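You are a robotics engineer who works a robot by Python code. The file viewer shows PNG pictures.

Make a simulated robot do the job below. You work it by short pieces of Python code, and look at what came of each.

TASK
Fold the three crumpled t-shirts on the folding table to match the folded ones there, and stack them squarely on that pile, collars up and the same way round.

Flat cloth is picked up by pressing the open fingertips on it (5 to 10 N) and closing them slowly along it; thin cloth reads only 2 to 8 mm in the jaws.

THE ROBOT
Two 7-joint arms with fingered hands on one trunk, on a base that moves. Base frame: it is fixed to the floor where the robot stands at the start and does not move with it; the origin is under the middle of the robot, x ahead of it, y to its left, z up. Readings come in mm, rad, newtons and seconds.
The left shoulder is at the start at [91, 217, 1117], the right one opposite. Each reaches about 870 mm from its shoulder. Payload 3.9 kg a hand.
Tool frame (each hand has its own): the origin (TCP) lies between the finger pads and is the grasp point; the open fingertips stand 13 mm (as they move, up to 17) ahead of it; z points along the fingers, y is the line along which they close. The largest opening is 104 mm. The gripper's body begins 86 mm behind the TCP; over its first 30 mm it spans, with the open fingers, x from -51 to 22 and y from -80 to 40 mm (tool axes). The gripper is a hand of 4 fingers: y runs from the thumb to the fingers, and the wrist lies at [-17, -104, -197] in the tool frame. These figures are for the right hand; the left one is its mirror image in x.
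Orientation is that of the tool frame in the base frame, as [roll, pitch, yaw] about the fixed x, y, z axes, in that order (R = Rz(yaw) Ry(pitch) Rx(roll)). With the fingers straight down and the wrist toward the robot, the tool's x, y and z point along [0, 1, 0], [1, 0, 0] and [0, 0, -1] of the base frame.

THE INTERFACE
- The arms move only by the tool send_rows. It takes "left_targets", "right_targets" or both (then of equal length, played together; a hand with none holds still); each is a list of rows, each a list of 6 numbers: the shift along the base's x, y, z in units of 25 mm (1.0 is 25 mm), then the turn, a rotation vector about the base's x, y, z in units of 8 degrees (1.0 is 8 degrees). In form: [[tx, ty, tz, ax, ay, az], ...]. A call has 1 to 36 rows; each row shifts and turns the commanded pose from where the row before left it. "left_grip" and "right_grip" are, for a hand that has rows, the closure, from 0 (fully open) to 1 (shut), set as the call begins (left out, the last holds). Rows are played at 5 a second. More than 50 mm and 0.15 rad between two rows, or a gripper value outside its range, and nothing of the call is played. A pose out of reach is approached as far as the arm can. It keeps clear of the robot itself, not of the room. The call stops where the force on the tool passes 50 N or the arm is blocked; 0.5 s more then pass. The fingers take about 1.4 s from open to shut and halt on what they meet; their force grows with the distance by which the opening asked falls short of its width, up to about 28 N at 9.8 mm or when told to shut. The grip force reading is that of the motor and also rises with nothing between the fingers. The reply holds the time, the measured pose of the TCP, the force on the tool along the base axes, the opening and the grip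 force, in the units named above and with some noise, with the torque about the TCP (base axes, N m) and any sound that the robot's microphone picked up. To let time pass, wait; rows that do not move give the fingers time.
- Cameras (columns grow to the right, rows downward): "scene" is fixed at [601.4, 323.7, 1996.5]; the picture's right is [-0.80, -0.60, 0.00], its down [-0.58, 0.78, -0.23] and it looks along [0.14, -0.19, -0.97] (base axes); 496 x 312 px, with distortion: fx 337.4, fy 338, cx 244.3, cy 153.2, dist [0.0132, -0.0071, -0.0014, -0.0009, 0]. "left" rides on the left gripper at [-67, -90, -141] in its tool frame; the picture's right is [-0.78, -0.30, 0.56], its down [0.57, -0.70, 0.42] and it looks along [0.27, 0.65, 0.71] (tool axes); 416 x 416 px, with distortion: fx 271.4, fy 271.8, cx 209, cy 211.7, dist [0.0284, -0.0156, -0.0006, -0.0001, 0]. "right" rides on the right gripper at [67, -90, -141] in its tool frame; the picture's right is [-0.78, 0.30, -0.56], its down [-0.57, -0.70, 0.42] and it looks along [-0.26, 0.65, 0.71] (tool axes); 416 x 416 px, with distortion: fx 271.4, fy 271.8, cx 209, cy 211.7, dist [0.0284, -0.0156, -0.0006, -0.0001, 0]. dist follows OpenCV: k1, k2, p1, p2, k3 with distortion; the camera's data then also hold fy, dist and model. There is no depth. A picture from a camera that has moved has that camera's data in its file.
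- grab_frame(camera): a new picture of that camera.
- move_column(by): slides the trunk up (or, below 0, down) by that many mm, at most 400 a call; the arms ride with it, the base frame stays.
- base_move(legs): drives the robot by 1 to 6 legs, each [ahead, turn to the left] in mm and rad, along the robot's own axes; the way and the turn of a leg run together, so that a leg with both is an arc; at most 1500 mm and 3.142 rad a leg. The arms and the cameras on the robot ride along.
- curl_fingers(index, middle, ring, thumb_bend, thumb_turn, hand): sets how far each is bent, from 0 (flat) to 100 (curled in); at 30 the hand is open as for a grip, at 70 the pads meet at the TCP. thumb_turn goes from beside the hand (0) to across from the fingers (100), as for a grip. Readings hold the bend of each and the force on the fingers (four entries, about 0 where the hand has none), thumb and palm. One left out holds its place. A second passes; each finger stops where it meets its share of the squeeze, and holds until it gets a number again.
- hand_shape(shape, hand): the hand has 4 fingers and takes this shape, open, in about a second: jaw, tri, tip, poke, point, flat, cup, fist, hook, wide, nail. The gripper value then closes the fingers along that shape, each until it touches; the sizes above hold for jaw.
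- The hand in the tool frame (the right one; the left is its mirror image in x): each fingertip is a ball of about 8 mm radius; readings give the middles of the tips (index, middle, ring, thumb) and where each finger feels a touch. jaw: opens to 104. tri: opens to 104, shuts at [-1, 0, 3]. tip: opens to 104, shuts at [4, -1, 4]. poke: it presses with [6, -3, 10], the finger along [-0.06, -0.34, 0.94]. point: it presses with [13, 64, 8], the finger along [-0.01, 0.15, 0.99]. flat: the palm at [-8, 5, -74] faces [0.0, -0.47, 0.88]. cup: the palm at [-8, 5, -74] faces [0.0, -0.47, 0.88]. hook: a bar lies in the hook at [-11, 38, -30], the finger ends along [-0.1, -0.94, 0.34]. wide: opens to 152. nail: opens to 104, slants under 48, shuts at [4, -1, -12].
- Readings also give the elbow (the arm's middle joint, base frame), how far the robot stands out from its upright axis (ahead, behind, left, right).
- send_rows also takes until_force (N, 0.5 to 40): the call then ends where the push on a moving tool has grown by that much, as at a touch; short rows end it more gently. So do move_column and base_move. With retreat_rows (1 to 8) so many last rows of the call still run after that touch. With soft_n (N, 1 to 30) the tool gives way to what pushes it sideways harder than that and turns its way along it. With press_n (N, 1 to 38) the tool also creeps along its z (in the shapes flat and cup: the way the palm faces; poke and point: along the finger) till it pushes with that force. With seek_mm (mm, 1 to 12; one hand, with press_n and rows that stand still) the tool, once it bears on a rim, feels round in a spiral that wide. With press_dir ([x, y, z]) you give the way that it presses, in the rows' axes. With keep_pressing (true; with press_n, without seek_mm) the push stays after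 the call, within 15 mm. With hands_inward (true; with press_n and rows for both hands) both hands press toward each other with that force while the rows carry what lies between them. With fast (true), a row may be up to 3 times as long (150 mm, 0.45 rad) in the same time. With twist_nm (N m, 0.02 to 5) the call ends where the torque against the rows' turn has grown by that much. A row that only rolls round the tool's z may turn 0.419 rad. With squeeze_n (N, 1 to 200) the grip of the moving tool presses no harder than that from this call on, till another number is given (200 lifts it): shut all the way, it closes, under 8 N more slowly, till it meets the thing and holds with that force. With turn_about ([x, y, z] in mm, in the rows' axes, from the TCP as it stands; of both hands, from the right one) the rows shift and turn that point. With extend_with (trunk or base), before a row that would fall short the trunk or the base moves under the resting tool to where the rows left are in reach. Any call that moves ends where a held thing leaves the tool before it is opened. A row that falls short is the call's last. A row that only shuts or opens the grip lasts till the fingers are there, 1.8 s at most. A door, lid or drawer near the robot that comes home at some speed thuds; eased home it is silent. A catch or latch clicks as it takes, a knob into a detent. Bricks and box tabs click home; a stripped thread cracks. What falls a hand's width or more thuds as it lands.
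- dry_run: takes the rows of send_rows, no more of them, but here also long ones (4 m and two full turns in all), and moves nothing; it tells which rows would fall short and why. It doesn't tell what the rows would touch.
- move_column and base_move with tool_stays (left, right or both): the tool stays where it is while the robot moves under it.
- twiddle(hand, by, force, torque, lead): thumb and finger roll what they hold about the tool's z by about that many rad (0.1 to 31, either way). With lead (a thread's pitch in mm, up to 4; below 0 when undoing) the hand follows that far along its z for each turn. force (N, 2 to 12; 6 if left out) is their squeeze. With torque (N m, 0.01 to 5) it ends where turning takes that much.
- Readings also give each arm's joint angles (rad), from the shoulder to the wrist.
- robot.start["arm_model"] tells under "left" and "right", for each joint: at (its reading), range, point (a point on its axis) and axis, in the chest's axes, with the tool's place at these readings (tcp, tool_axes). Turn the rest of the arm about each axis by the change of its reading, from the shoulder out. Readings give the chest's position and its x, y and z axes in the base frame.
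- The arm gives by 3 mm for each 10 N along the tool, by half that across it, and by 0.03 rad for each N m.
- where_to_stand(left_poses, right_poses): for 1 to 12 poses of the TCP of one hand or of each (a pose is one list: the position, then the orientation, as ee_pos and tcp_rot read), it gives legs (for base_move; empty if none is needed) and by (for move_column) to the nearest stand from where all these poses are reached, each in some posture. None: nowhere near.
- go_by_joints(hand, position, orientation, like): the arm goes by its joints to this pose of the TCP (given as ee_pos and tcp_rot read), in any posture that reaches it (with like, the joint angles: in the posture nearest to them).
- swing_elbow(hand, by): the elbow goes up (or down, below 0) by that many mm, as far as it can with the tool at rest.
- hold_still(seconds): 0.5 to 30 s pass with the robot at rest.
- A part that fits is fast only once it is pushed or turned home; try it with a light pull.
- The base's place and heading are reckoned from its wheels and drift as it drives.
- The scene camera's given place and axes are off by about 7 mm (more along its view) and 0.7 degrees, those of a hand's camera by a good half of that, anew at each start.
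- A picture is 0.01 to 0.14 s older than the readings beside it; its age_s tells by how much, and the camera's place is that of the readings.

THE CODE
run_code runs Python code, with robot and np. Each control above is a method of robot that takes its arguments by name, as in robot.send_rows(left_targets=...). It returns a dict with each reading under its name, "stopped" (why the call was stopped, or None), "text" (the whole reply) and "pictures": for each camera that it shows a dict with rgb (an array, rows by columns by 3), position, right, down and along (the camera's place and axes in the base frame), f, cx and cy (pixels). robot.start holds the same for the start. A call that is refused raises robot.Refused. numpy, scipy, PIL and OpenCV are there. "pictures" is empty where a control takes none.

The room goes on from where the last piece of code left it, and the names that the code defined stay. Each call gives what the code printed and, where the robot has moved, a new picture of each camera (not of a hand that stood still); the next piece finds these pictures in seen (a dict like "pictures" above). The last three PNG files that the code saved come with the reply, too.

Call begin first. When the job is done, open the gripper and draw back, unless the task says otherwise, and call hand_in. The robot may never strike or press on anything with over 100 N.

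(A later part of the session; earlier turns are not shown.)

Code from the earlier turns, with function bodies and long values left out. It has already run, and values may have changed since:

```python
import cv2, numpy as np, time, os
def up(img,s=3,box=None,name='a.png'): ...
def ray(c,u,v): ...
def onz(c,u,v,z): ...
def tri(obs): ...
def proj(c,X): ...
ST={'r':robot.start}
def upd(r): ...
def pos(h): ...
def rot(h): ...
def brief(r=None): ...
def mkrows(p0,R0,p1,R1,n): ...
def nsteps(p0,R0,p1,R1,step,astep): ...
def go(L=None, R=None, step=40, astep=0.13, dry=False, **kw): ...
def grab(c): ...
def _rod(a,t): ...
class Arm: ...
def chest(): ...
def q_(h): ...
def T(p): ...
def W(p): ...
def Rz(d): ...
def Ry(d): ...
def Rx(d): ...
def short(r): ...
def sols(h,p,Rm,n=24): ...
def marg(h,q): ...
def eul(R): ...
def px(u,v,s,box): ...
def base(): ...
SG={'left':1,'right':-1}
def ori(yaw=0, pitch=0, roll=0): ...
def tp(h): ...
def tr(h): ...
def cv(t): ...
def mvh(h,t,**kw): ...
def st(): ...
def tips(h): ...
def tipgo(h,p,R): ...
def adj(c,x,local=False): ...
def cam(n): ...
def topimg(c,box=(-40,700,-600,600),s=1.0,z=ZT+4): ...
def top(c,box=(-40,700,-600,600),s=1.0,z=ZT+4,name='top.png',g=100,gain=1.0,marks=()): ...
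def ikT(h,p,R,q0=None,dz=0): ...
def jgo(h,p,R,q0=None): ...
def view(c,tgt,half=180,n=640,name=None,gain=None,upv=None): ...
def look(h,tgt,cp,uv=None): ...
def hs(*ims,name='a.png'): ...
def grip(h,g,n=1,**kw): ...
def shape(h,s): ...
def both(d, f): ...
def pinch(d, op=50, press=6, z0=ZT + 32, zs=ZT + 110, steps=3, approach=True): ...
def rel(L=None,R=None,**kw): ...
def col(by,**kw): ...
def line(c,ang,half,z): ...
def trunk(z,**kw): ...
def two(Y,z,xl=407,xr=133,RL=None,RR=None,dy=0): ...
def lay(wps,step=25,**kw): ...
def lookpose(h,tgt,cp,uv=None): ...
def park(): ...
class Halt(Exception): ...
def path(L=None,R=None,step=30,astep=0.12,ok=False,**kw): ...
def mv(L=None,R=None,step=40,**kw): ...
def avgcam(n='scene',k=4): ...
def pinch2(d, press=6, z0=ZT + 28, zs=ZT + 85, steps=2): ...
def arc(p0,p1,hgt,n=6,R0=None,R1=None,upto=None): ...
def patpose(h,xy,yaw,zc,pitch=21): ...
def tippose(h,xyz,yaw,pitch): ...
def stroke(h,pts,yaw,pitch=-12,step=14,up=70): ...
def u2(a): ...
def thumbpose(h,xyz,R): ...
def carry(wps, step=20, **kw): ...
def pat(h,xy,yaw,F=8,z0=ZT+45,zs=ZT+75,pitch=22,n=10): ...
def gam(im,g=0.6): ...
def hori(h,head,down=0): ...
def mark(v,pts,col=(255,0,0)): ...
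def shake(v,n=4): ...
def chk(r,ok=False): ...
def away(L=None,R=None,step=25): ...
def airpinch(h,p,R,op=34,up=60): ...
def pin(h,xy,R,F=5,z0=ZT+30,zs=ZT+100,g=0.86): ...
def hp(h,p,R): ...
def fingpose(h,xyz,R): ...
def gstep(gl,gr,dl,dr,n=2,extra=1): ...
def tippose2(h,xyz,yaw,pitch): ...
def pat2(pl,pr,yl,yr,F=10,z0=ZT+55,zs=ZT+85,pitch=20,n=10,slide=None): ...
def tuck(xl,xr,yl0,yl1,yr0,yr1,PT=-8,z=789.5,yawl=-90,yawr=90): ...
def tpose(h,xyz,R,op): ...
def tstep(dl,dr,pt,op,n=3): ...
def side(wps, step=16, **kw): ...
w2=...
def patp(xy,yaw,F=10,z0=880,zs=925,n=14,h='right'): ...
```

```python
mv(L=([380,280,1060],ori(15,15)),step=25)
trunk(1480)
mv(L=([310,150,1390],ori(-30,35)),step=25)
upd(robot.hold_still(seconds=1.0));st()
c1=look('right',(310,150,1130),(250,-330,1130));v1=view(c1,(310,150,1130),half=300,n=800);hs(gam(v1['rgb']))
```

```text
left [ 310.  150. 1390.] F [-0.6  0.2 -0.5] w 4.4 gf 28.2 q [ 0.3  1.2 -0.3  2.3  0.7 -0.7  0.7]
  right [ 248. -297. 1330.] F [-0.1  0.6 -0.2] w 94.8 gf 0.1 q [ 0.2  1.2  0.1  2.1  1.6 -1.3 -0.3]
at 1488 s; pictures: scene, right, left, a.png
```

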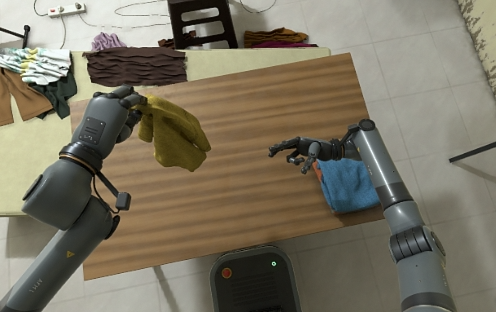

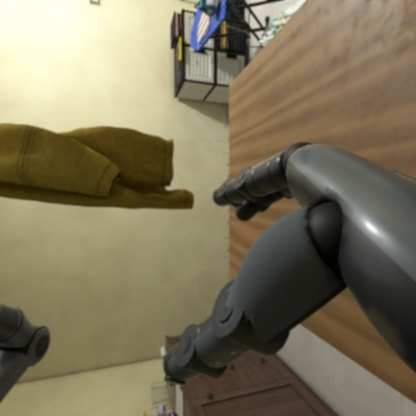

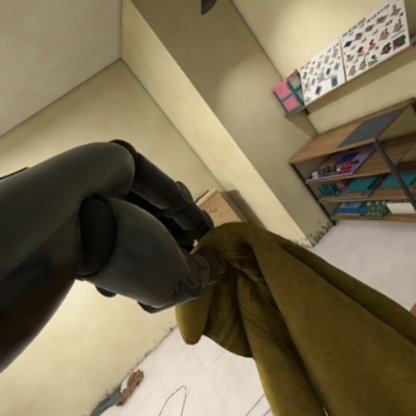

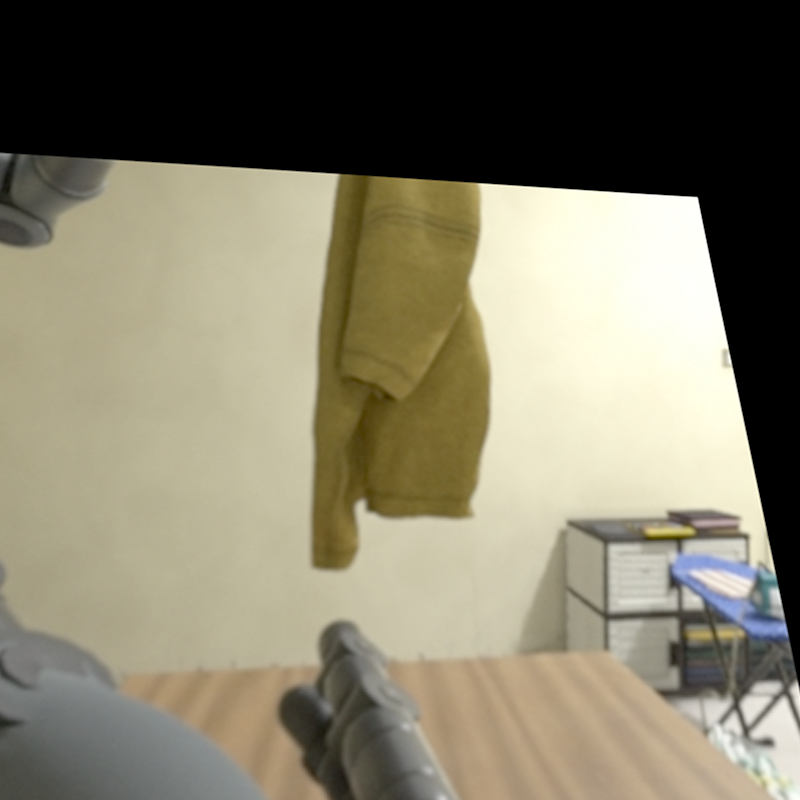

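```python
tg=(310,130,1040)
v1=view(c1,tg,half=130,n=600)
c2=look('right',tg,(60,-90,960));v2=view(c2,tg,half=130,n=600)
c3=look('right',tg,(420,-170,930));v3=view(c3,tg,half=130,n=600)
hs(gam(v1['rgb']),gam(v2['rgb']),gam(v3['rgb']));st()
w2=view(c2,(310,130,1170),half=260,n=700);w3=view(c3,(310,130,1170),half=260,n=700);hs(gam(w2['rgb']),gam(w3['rgb']),name='b.png')
```

```text
ik err right 195 [ 0.78  0.17  0.37  0.16  1.56 -1.93  1.37]
Traceback (most recent call last):
  File "code160", line 5, in <module>
    c3=look('right',tg,(420,-170,930));v3=view(c3,tg,half=130,n=600)
  File "code21", line 14, in look
    b=lookpose(h,tgt,cp,uv);jgo(h,b[1],b[2],b[3]);return cam(h)
                            ~~~^^^^^^^^^^^^^^^^^^
  File "code20", line 15, in jgo
    r=upd(robot.go_by_joints(hand=h,position=list(map(float,W(p))),orientation=eul(RT*R),like=list(map(float,q))));short(r);return r
          ~~~~~~~~~~~~~~~~~~^^^^^^^^^^^^^^^^^^^^^^^^^^^^^^^^^^^^^^^^^^^^^^^^^^^^^^^^^^^^^^^^^^^^^^^^^^^^^^^^^^^^^
Refused: it found no way there; nothing moved
at 1496 s; pictures: scene, right
```

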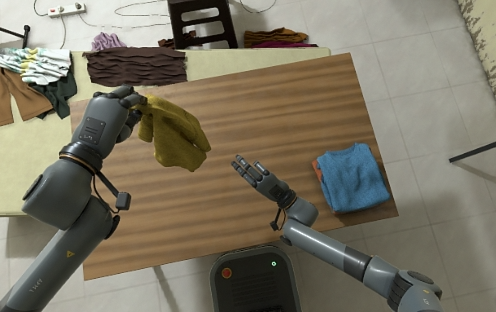

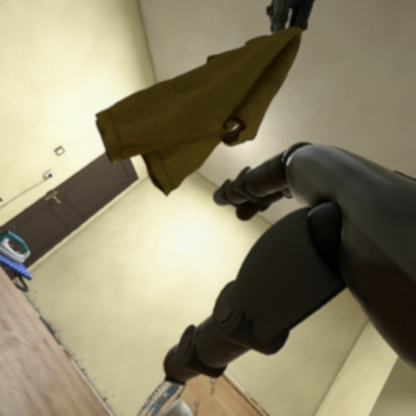

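```python
v1=view(c1,tg,half=130,n=700);v2=view(c2,tg,half=130,n=700)
hs(gam(v1['rgb']),gam(v2['rgb']));st()
w2=view(c2,(310,130,1170),half=260,n=800);hs(gam(w2['rgb']),name='b.png')
```

```text
left [ 310.  150. 1390.] F [ 0.1  0.6 -0.8] w 4.4 gf 28.3 q [ 0.3  1.2 -0.3  2.3  0.7 -0.7  0.7]
  right [ 231.  -46. 1002.] F [ 0.3  0.3 -0.5] w 94.8 gf 0.0 q [ 0.1  0.5 -1.   1.3  0.7  0.8 -0.5]
at 1496 s; pictures: a.png, b.png
```

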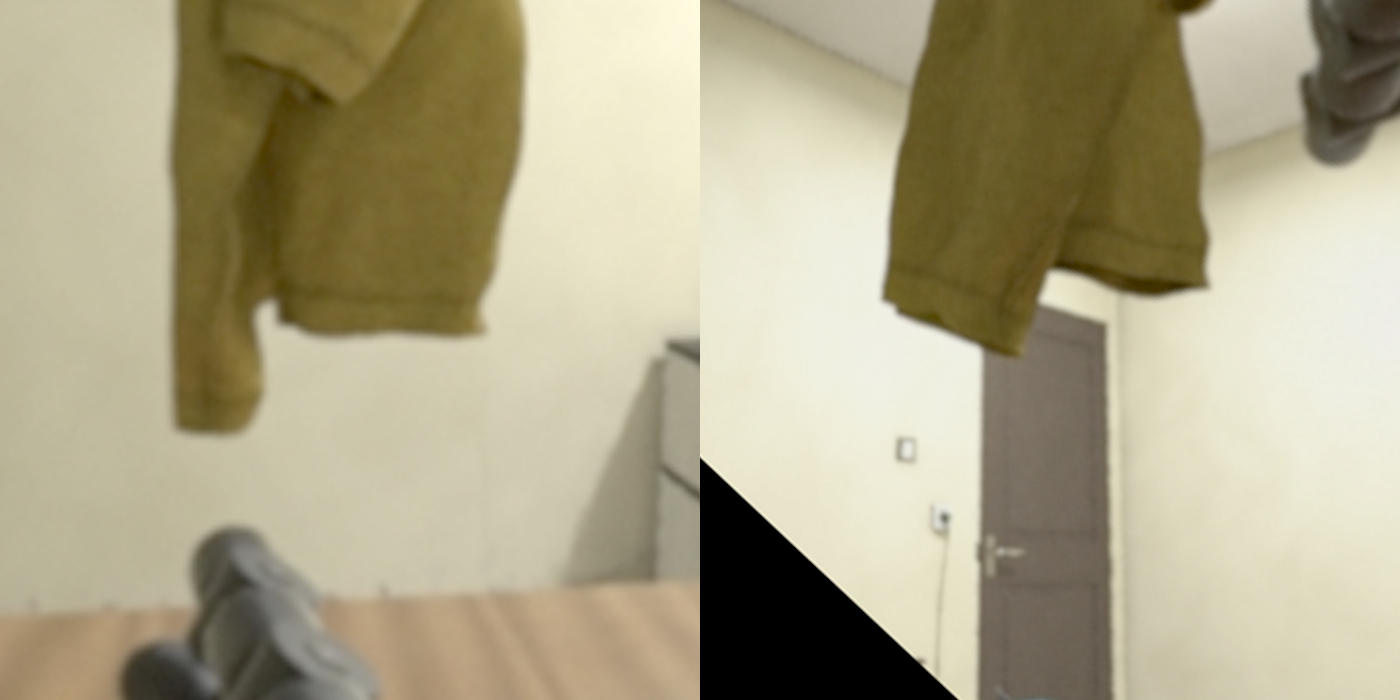

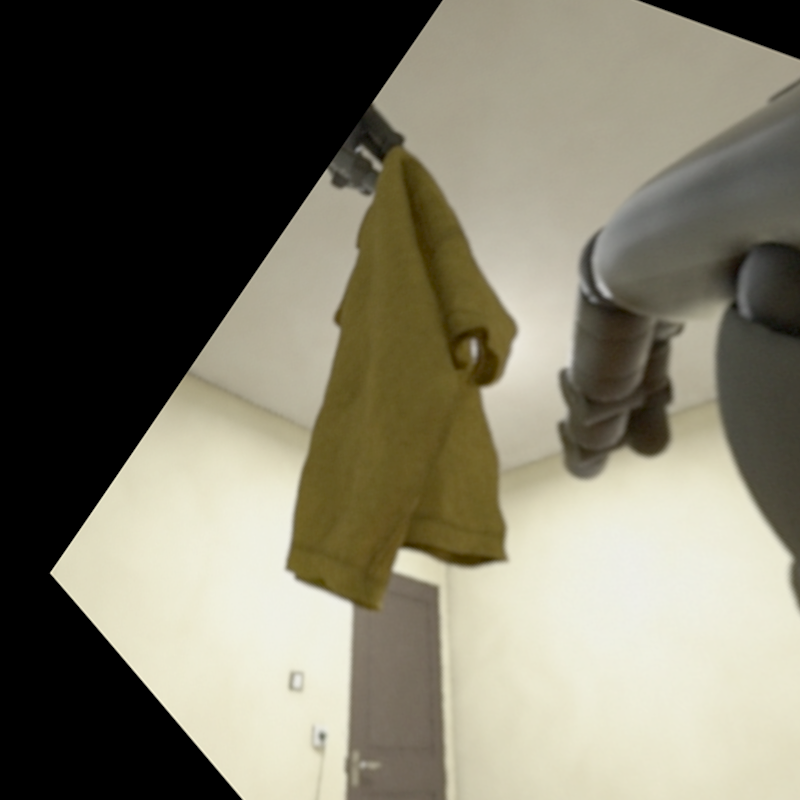

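```python
for n,a,b in (('A',(235,432),(322,355)),('B',(485,332),(508,287)),('C',(180,385),(185,300)),('D',(280,318),(355,265))):
    p,e=tri([(v1,*a),(v2,*b)]);print(n,T(p).round(),np.round(e,1))
c=avgcam('scene',3);vs=view(c,(320,130,1050),half=160,n=700);hs(gam(vs['rgb']))
```

```text
A [ 264.   98. 1022.] [3.7 3.7]
B [ 347.   81. 1059.] [4.6 4.6]
C [ 242.  132. 1036.] [9.6 9.6]
D [ 281.  101. 1058.] [1.1 1.1]
at 1498 s; pictures: a.png
```

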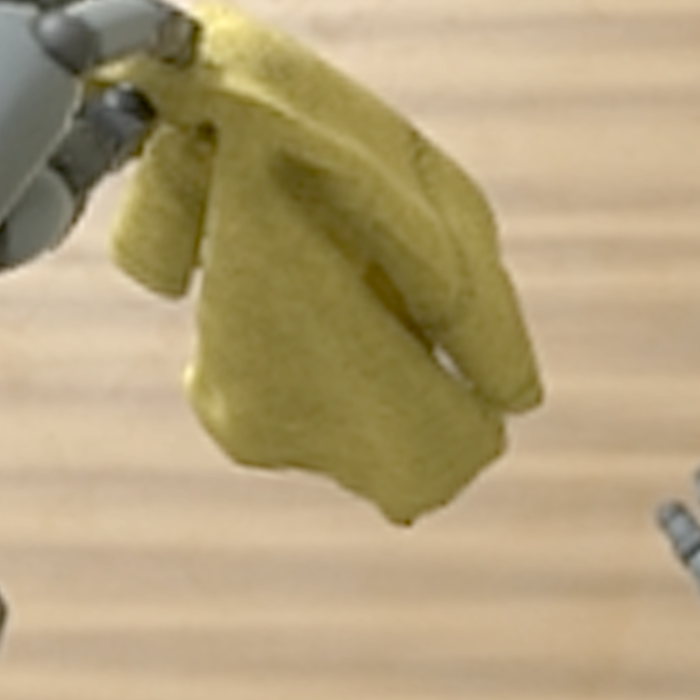

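```python
t2=(310,140,1290)
c4=look('right',t2,(330,-170,1330));v4=view(c4,t2,half=150,n=650)
mv(L=(None,ori(-120,15)),astep=.1)
upd(robot.hold_still(seconds=1.0))
c5=cam('right');v5=view(c5,t2,half=150,n=650)
hs(gam(v4['rgb']),gam(v5['rgb']));st()
```

```text
left [ 311.  149. 1389.] F [ 0.1  0.5 -1.7] w 1.5 gf 27.7 q [ 1.2  0.8 -0.5  1.2  2.1 -1.9 -1.2]
  right [ 283.  -21. 1237.] F [0.9 0.4 0. ] w 94.8 gf 0.1 q [ 0.7  0.5 -0.5  1.3  2.1 -1.3  0.4]
at 1508 s; pictures: scene, right, left, a.png
```

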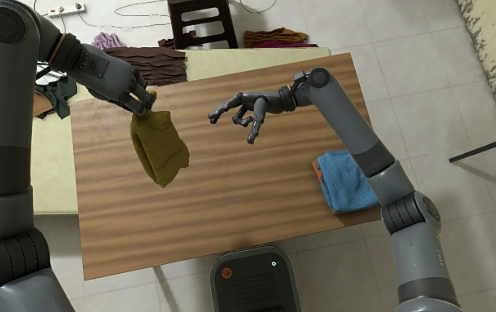

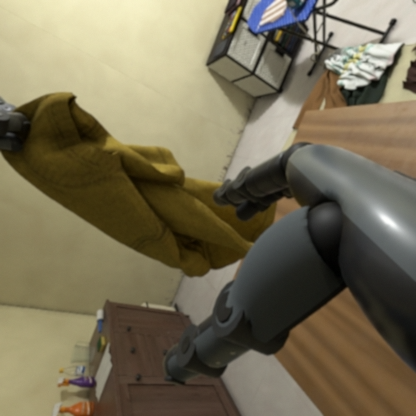

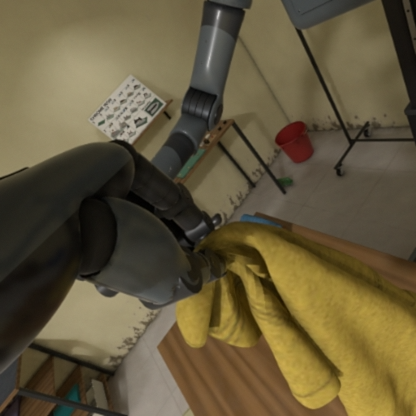

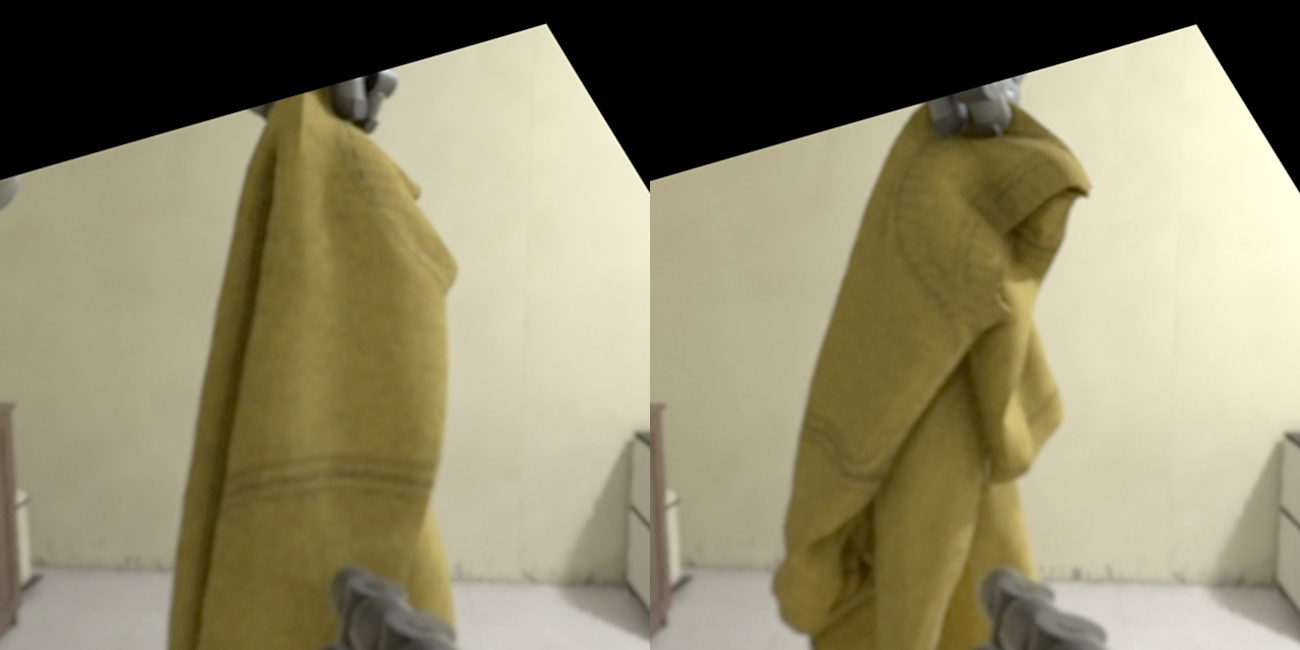

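```python
tg=(295,150,1040)
def trylook(h,tg,cps,uv=None):
    for cp in cps:
        b=lookpose(h,tg,cp,uv);q,e=ikT(h,b[1],b[2],b[3])
        if e<3:
            try:
                jgo(h,b[1],b[2],b[3]);print('cam at',cp);return cam(h)
            except robot.Refused as ex: print('refused',cp)
        else: print('no',cp,round(e))
mv(R=([240,-120,1150],None))
c1=trylook('right',tg,[(300,-110,1000),(280,-120,1040),(250,-150,1080)]);v1=view(c1,tg,half=130,n=700)
c2=trylook('right',tg,[(90,0,920),(70,-40,950),(60,-90,960)]);v2=view(c2,tg,half=130,n=700)
hs(gam(v1['rgb']),gam(v2['rgb']));st()
```

```text
cam at (300, -110, 1000)
cam at (90, 0, 920)
  left [ 311.  149. 1389.] F [-0.3  0.6 -0.3] w 1.2 gf 28.1 q [ 1.2  0.8 -0.5  1.2  2.2 -1.9 -1.2]
  right [ 250.   18. 1004.] F [1.2 0.5 0.1] w 94.8 gf 0.0 q [ 0.2  0.1 -1.1  0.9  0.6  1.2 -0.7]
at 1522 s; pictures: scene, right, a.png
```

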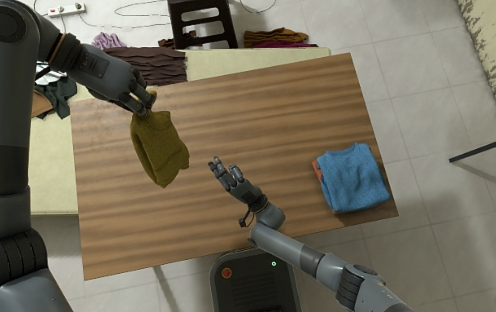

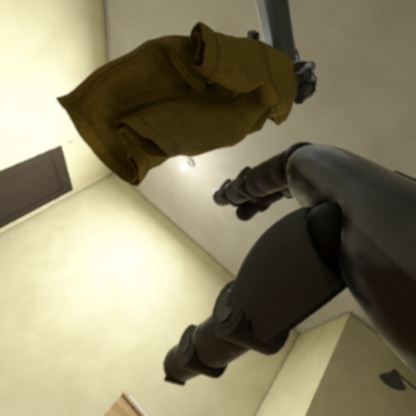

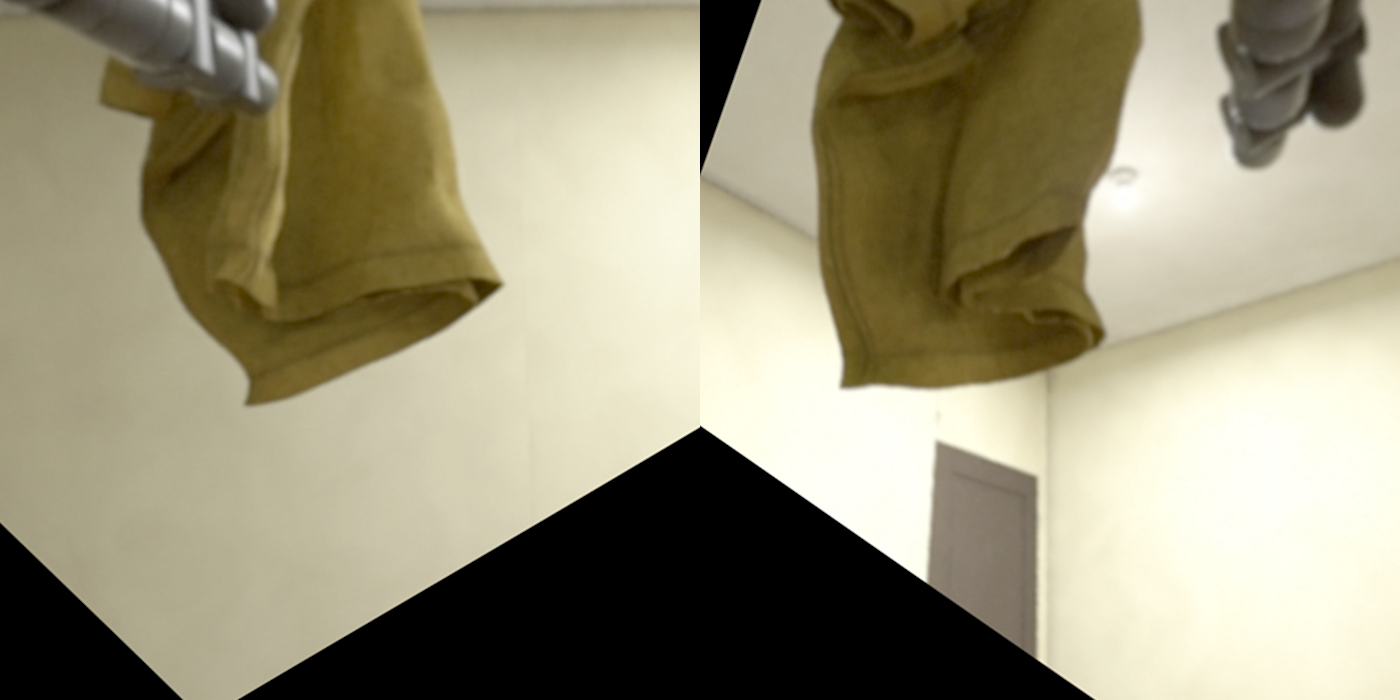

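```python
P={}
for n,a,b in (('A',(248,403),(142,385)),('B',(272,308),(385,228)),('bend',(213,282),(255,288)),('C',(502,285),(404,338)),('Bup',(283,150),(425,120))):
    p,e=tri([(v1,*a),(v2,*b)]);P[n]=T(p);print(n,T(p).round(),np.round(e,1))
print(SG)
```

```text
A [ 248.  208. 1024.] [0.2 0.2]
B [ 267.  114. 1055.] [7.4 7.4]
bend [ 247.  155. 1057.] [10.3 10.3]
C [ 354.  162. 1069.] [2.3 2.3]
Bup [ 272.  101. 1101.] [4.8 4.8]
{'left': 1, 'right': -1}
at 1522 s; pictures: none, as the robot has not moved
```

```python
def epi(va,uv,vb,im,col,ds=np.arange(120,420,20)):
    o,d=ray(va,*uv)
    for s in ds:
        u,w=proj(vb,o+d*s)
        if abs(u)<5000 and abs(w)<5000: cv2.circle(im,(int(u),int(w)),2,col,-1)
v1=view(c1,(265,130,1060),half=80,n=700);v2=view(c2,(265,130,1060),half=80,n=700)
c3=trylook('right',(265,130,1060),[(190,-90,1010),(170,-110,1040)]);v3=view(c3,(265,130,1060),half=80,n=700)
hs(gam(v1['rgb']),gam(v2['rgb']),gam(v3['rgb']))
```

```text
cam at (190, -90, 1010)
at 1528 s; pictures: scene, right
```

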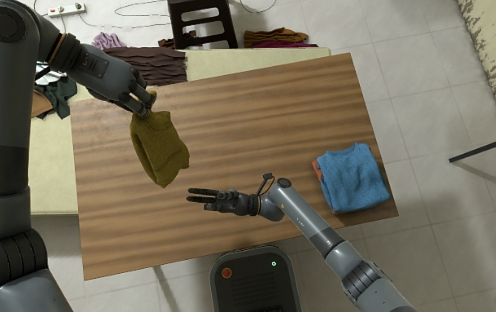

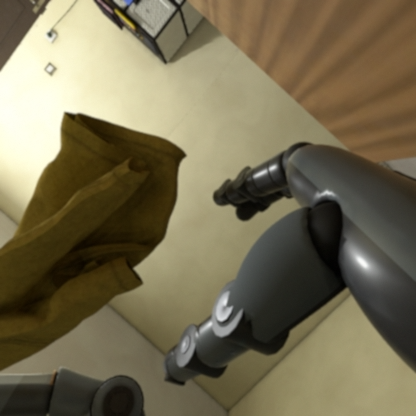

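```python
vv=[view(c,(265,130,1060),half=80,n=520) for c in (c1,c2,c3)]
hs(*[gam(v['rgb']) for v in vv])
```

```text
at 1528 s; pictures: a.png
```

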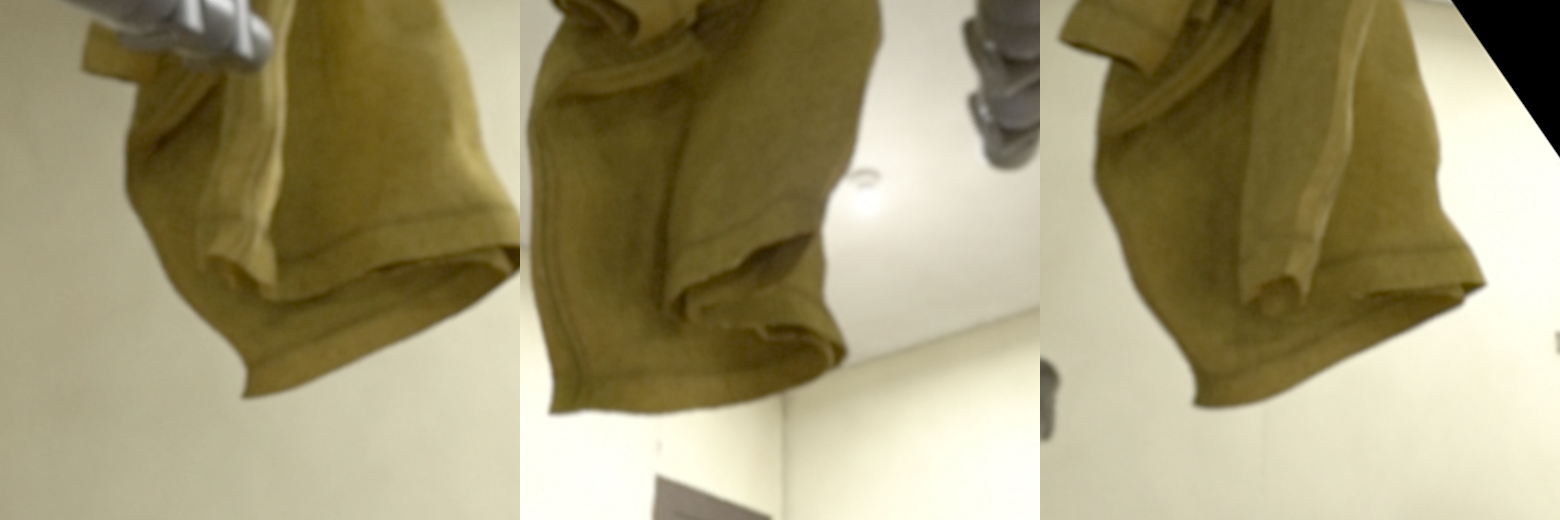

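```python
for n,obs in (('B',[(vv[0],235,262),(vv[1],295,232),(vv[2],258,276)]),('bend',[(vv[0],203,265),(vv[1],146,308),(vv[2],202,300)]),('B2',[(vv[0],272,290),(vv[1],258,283),(vv[2],267,303)])):
    p,e=tri(obs);P[n]=T(p);print(n,T(p).round(),np.round(e,1))
for hd in (90,75,60):
    for dn in (0,20,-20):
        q,e=ikT('right',(255,118,1075),hori('right',hd,dn));print(hd,dn,round(e),q.round(1))
```

```text
B [ 259.  112. 1055.] [1.9 3.7 3.5]
bend [ 248.  157. 1054.] [12.9  8.8  6.1]
B2 [ 268.  132. 1050.] [1.3 3.  3.2]
90 0 0 [ 0.2  0.1 -0.5  1.3  2.1 -0.5 -0.4]
90 20 0 [ 0.2  0.2 -0.8  1.6  0.7 -0.3  0.9]
90 -20 0 [ 0.3 -0.1 -0.3  0.7  2.5 -0.9 -0.8]
75 0 0 [ 0.2  0.2 -1.   1.4  1.2  0.3  0.7]
75 20 0 [-0.1 -0.1 -0.6  1.5  0.1 -0.2  1.1]
75 -20 0 [ 0.3  0.1 -1.1  0.9  0.8  0.9  1.4]
60 0 0 [-0.  -0.  -0.8  1.4  1.2  0.4  0.4]
60 20 131 [-0.3 -0.3 -0.5  1.4 -0.5 -0.1  1.2]
60 -20 0 [ 0.2 -0.  -1.   1.   1.   0.9  1.1]
at 1528 s; pictures: none, as the robot has not moved
```

```python
rel(R=[-20,-110,0])
mv(L=(None,ori(-30,30)),astep=.08)
upd(robot.hold_still(seconds=1.5))
tg=(262,95,1035)
c1=trylook('right',tg,[(330,-150,1030),(300,-170,1060)]);v1=view(c1,tg,half=100,n=650)
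c2=trylook('right',tg,[(60,-60,1000),(60,-90,960)]);v2=view(c2,tg,half=100,n=650)
hs(gam(v1['rgb']),gam(v2['rgb']));st()
```

```text
cam at (330, -150, 1030)
cam at (60, -60, 1000)
  left [ 311.  149. 1389.] F [ 0.1 -0.1 -1.3] w 1.1 gf 28.1 q [ 0.4  1.4 -0.4  2.3  0.7 -0.7  0.8]
  right [ 237.  -24. 1003.] F [-0.8  0.1 -0.3] w 94.8 gf 0.1 q [ 0.1  0.5 -1.   1.5  0.8  0.6 -0.4]
at 1544 s; pictures: scene, right, left, a.png
```

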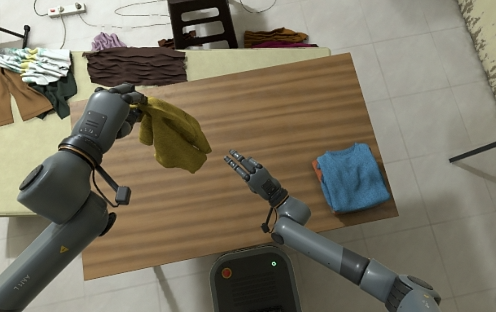

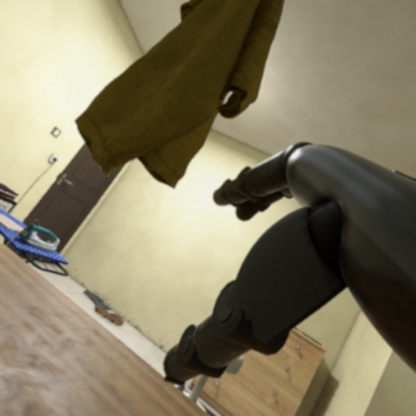

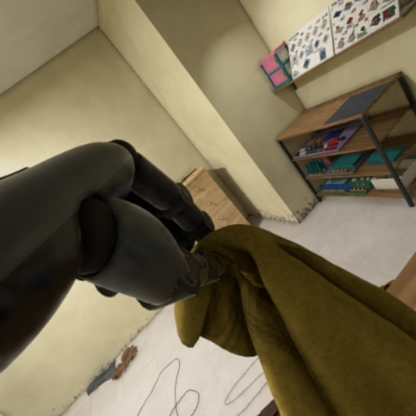

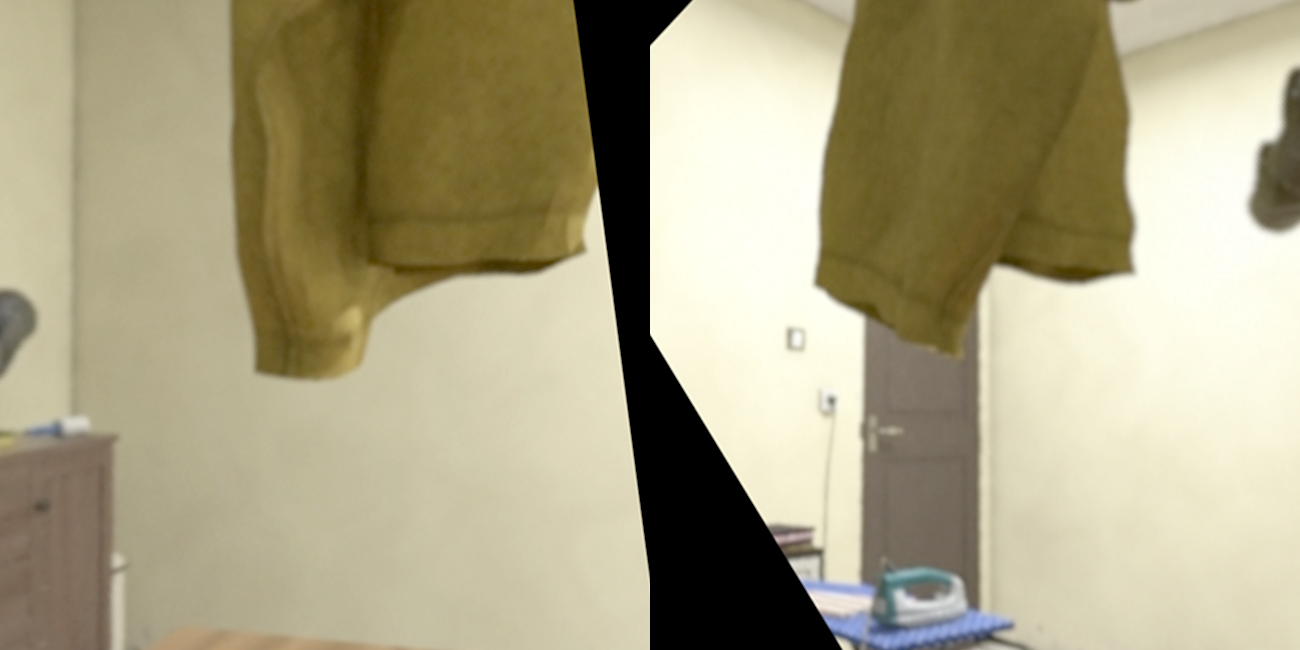

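```python
for n,obs in (('A',[(v1,300,377),(v2,300,352)]),('A2',[(v1,357,372),(v2,312,357)]),('A3',[(v1,257,372),(v2,262,345)]),('Aup',[(v1,272,200),(v2,375,205)])):
    p,e=tri(obs);P[n]=T(p);print(n,T(p).round(),np.round(e,1))
A=P['A'];Rg=hori('right',85,5)
g=A+[1,14,15]
rel(R=[0,-80,20])
grip('right',1-50/104,n=3)
jgo('right',g+[-5,-70,0],Rg)
c1=cam('right');v1=view(c1,A,half=90,n=650);hs(mark(v1,[A,g]));st()
```

```text
A [ 253.   97. 1022.] [3.6 3.6]
A2 [ 269.  105. 1023.] [3. 3.]
A3 [ 238.   99. 1023.] [3.3 3.3]
Aup [ 254.   70. 1068.] [1.5 1.5]
  left [ 311.  149. 1389.] F [-0.5 -0.5 -0.4] w 1.1 gf 28.1 q [ 0.4  1.4 -0.4  2.3  0.7 -0.7  0.8]
  right [ 248.   41. 1038.] F [-0.4  0.9 -0.5] w 49.7 gf 0.1 q [ 0.1  0.2 -0.4  1.4  2.1 -0.5 -0.4]
at 1551 s; pictures: scene, right, a.png
```

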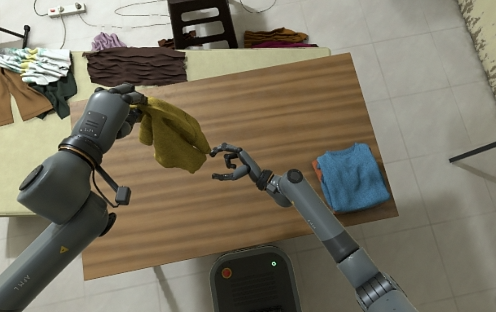

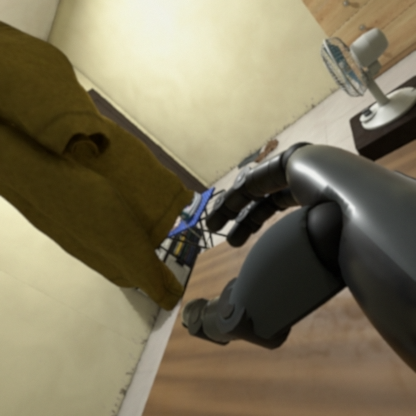

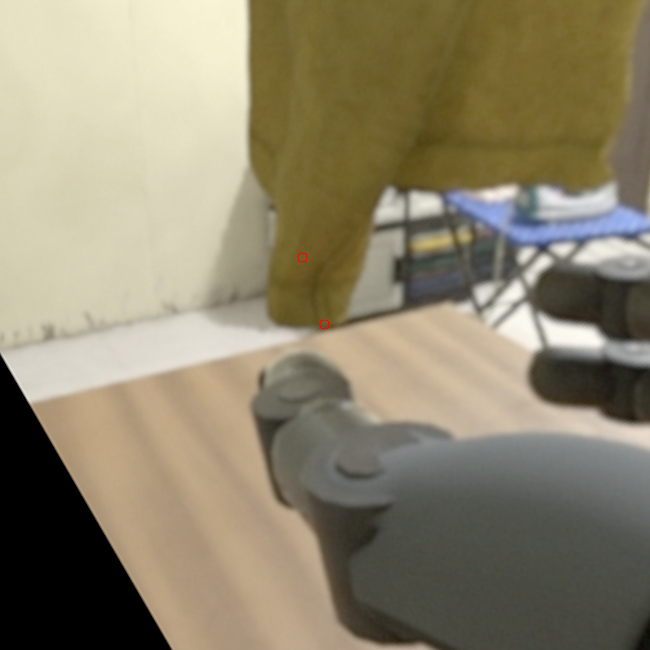

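```python
mv(R=([253,106,1035],Rg),step=10)
c1=cam('right');v1=view(c1,A,half=70,n=500)
grip('right',.8,n=2);grip('right',1,n=5)
c2=cam('right');v2=view(c2,A,half=70,n=500);hs(gam(v1['rgb']),gam(v2['rgb']));st()
```

```text
left [ 311.  150. 1390.] F [-0.3 -0.6 -0.9] w 1.1 gf 28.4 q [ 0.4  1.4 -0.4  2.3  0.7 -0.7  0.8]
  right [ 254.  106. 1033.] F [0.4 0.3 0.4] w 0.3 gf 27.6 q [ 0.1  0.1 -0.5  1.3  2.  -0.4 -0.5]
at 1556 s; pictures: scene, right, a.png
```

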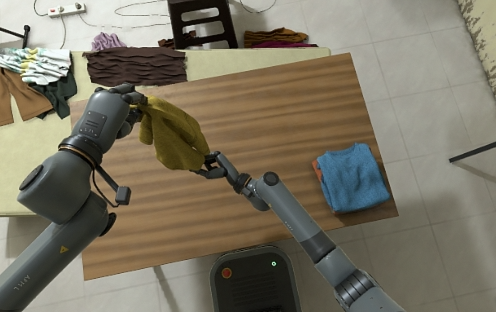

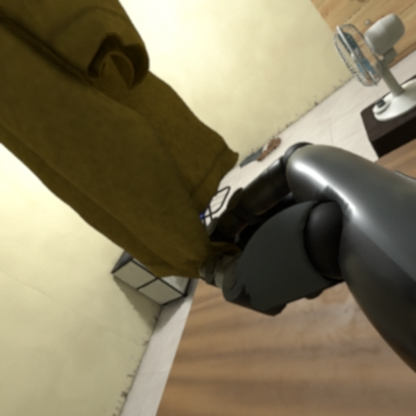

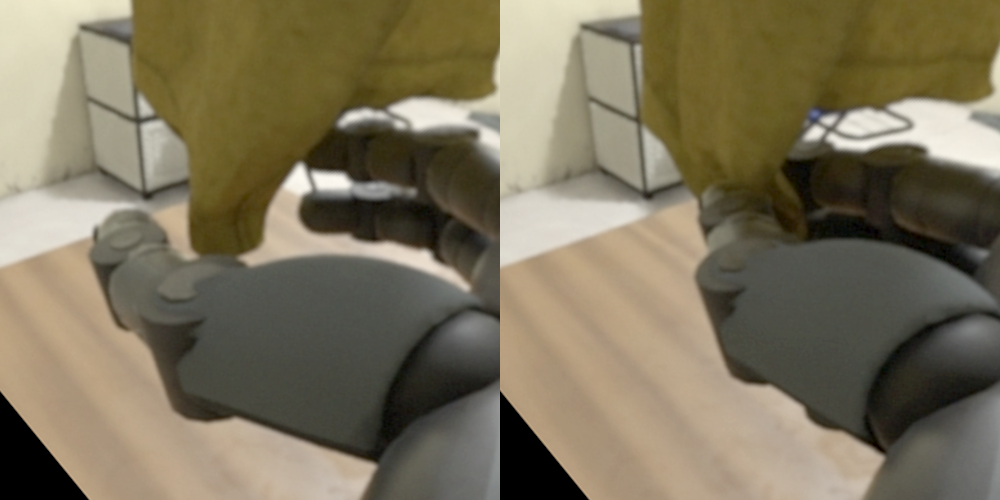

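```python
Lw=[([310,215,1330],ori(-40,30)),([310,235,1220],ori(-50,25)),([305,190,1120],ori(-60,25))]
Rw=[([260,40,1130],hori('right',85,15)),([275,-10,1270],hori('right',85,35)),([285,0,1395],hori('right',85,50))]
path(L=Lw,R=Rw,step=25,dry=True);path(L=Lw,R=Rw,step=22)
st()
```

```text
17 ['every row is in reach']
  left [ 304.  188. 1119.] F [0.4 0.9 0.9] w 1.1 gf 28.2 q [ 0.4  1.1 -0.6  1.7  2.  -0.6 -1. ]
  right [ 284.   -2. 1395.] F [-0.3  0.4 -0.1] w 0.0 gf 27.7 q [ 0.6  0.3 -0.4  2.2  0.5 -1.6  1.2]
at 1561 s; pictures: scene, right, left
```

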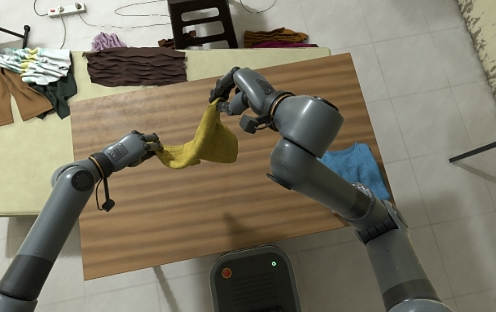

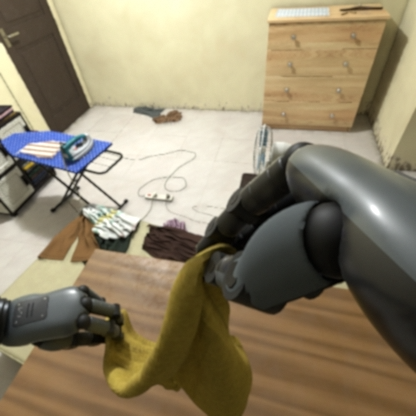

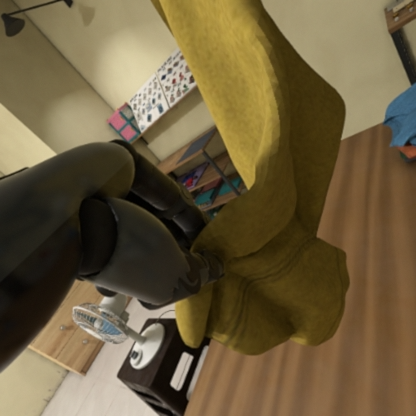

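```python
mv(L=([298,120,1055],ori(-70,15)),step=20)
grip('left',.55,n=4)
away(L=[-10,130,20],step=25)
upd(robot.hold_still(seconds=2.0))
tg=(285,10,1120)
c1=trylook('left',tg,[(280,400,1130),(240,380,1130)]);v1=view(c1,tg,half=300,n=800)
hs(gam(v1['rgb']));st()
```

```text
refused (280, 400, 1130)
cam at (240, 380, 1130)
  left [ 200.  213. 1073.] F [0.2 0.2 0.3] w 46.5 gf 0.0 q [ 0.4  0.7 -0.4  0.8  2.3 -1.6  0.2]
  right [ 2.840e+02 -1.000e+00  1.395e+03] F [-0.1 -0.5 -0.3] w 0.0 gf 28.2 q [ 0.6  0.3 -0.4  2.2  0.5 -1.6  1.2]
at 1575 s; pictures: scene, left, a.png
```

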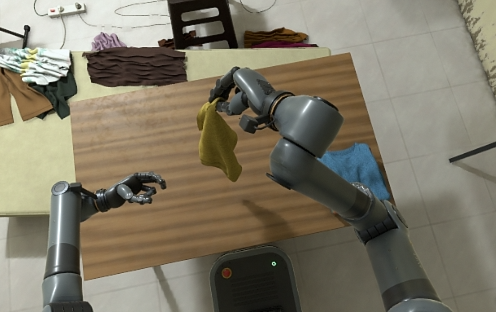

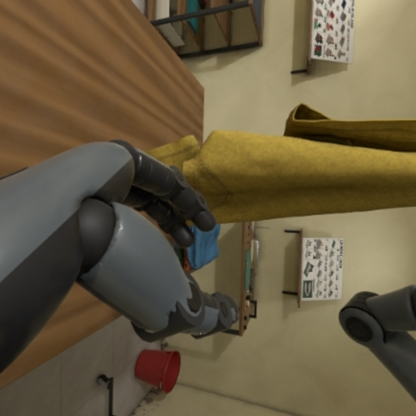

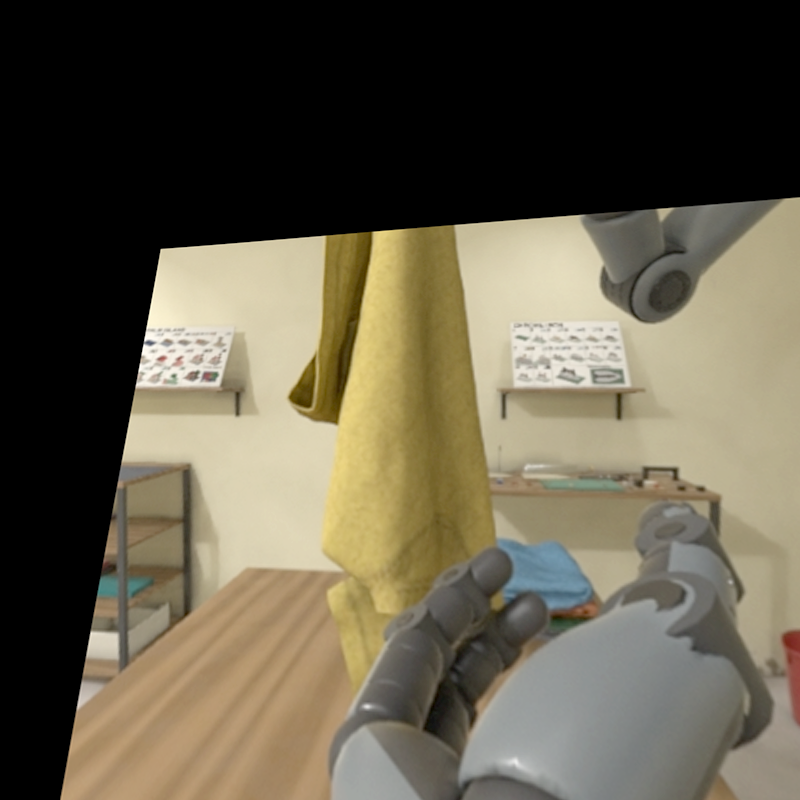

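```python
mv(R=([265,-30,1395],ori(75,15,10)),astep=.07,dry=True)
mv(R=([265,-30,1395],ori(75,15,10)),astep=.07)
upd(robot.hold_still(seconds=2.0))
tg=(270,30,1130)
c1=trylook('left',tg,[(330,300,1150),(290,320,1150),(240,330,1150)]);v1=view(c1,tg,half=150,n=700)
c2=trylook('left',tg,[(40,170,1130),(50,200,1100)]);v2=view(c2,tg,half=150,n=700)
hs(gam(v1['rgb']),gam(v2['rgb']));st()
```

```text
21 ['every row is in reach']
cam at (330, 300, 1150)
cam at (40, 170, 1130)
  left [ 197.  116. 1058.] F [-0.4 -0.1 -0.3] w 46.5 gf 0.0 q [-0.2  0.8 -0.8  1.9  1.2  0.4  0.2]
  right [ 268.  -28. 1396.] F [-0.2 -0.6 -1.4] w 0.0 gf 28.2 q [ 0.8  0.5 -0.2  1.9  1.5 -1.6 -0.2]
at 1588 s; pictures: scene, right, left, a.png
```

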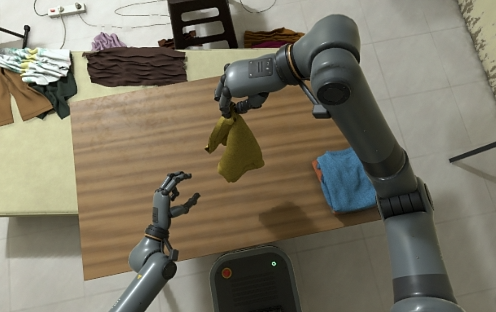

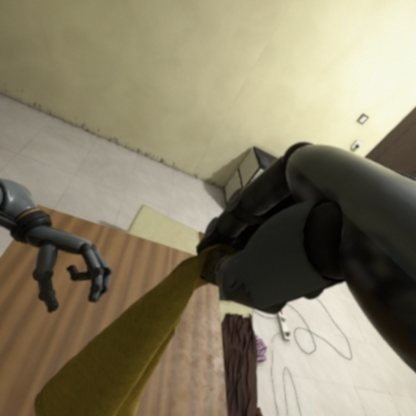

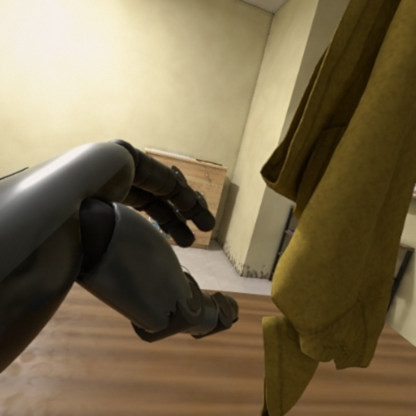

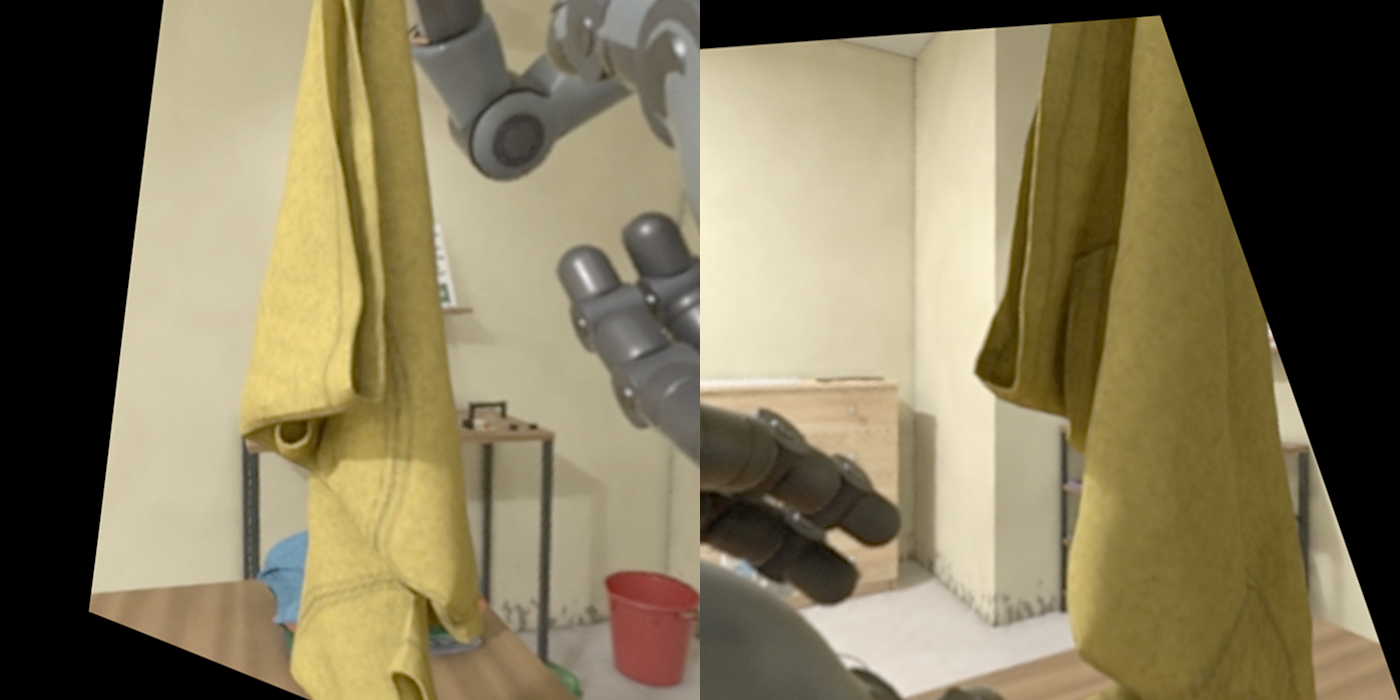

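```python
for n,obs in (('B1',[(v1,352,400),(v2,277,374)]),('B2',[(v1,383,397),(v2,318,388)]),('S',[(v1,246,428),(v2,365,416)]),('H1',[(v1,345,200),(v2,322,150)]),('H2',[(v1,375,200),(v2,333,150)])):
    p,e=tri(obs);P[n]=T(p);print(n,T(p).round(),np.round(e,1))
```

```text
B1 [ 276.   62. 1117.] [3.3 3.3]
B2 [ 261.   51. 1113.] [1.2 1.2]
S [ 312.   -5. 1094.] [2.5 2.5]
H1 [ 271.   42. 1202.] [11.2 11.2]
H2 [ 260.   43. 1201.] [9.4 9.4]
at 1588 s; pictures: none, as the robot has not moved
```

```python
B=(P['B1']+P['B2'])/2;Rg=hori('left',-54,12);u=np.r_[u2(-54),0]
g=B+13*u+[0,0,14]
grip('left',1-40/104,n=2)
rel(L=[0,60,30])
jgo('left',g-70*u+[0,0,10],Rg)
c1=cam('left');v1=view(c1,B,half=80,n=560)
mv(L=(g,Rg),step=10)
c2=cam('left');v2=view(c2,B,half=80,n=560)
hs(mark(v1,[B,g]),mark(v2,[B,g]));st()
```

```text
left [ 277.   47. 1131.] F [-1.1 -0.  -0.2] w 40.5 gf 0.1 q [-0.3 -0.1 -0.4  1.8  0.1 -0.2  1.2]
  right [ 266.  -28. 1396.] F [ 0.3  0.7 -0.2] w 0.0 gf 28.3 q [ 0.8  0.5 -0.2  1.9  1.5 -1.6 -0.2]
at 1594 s; pictures: scene, left, a.png
```

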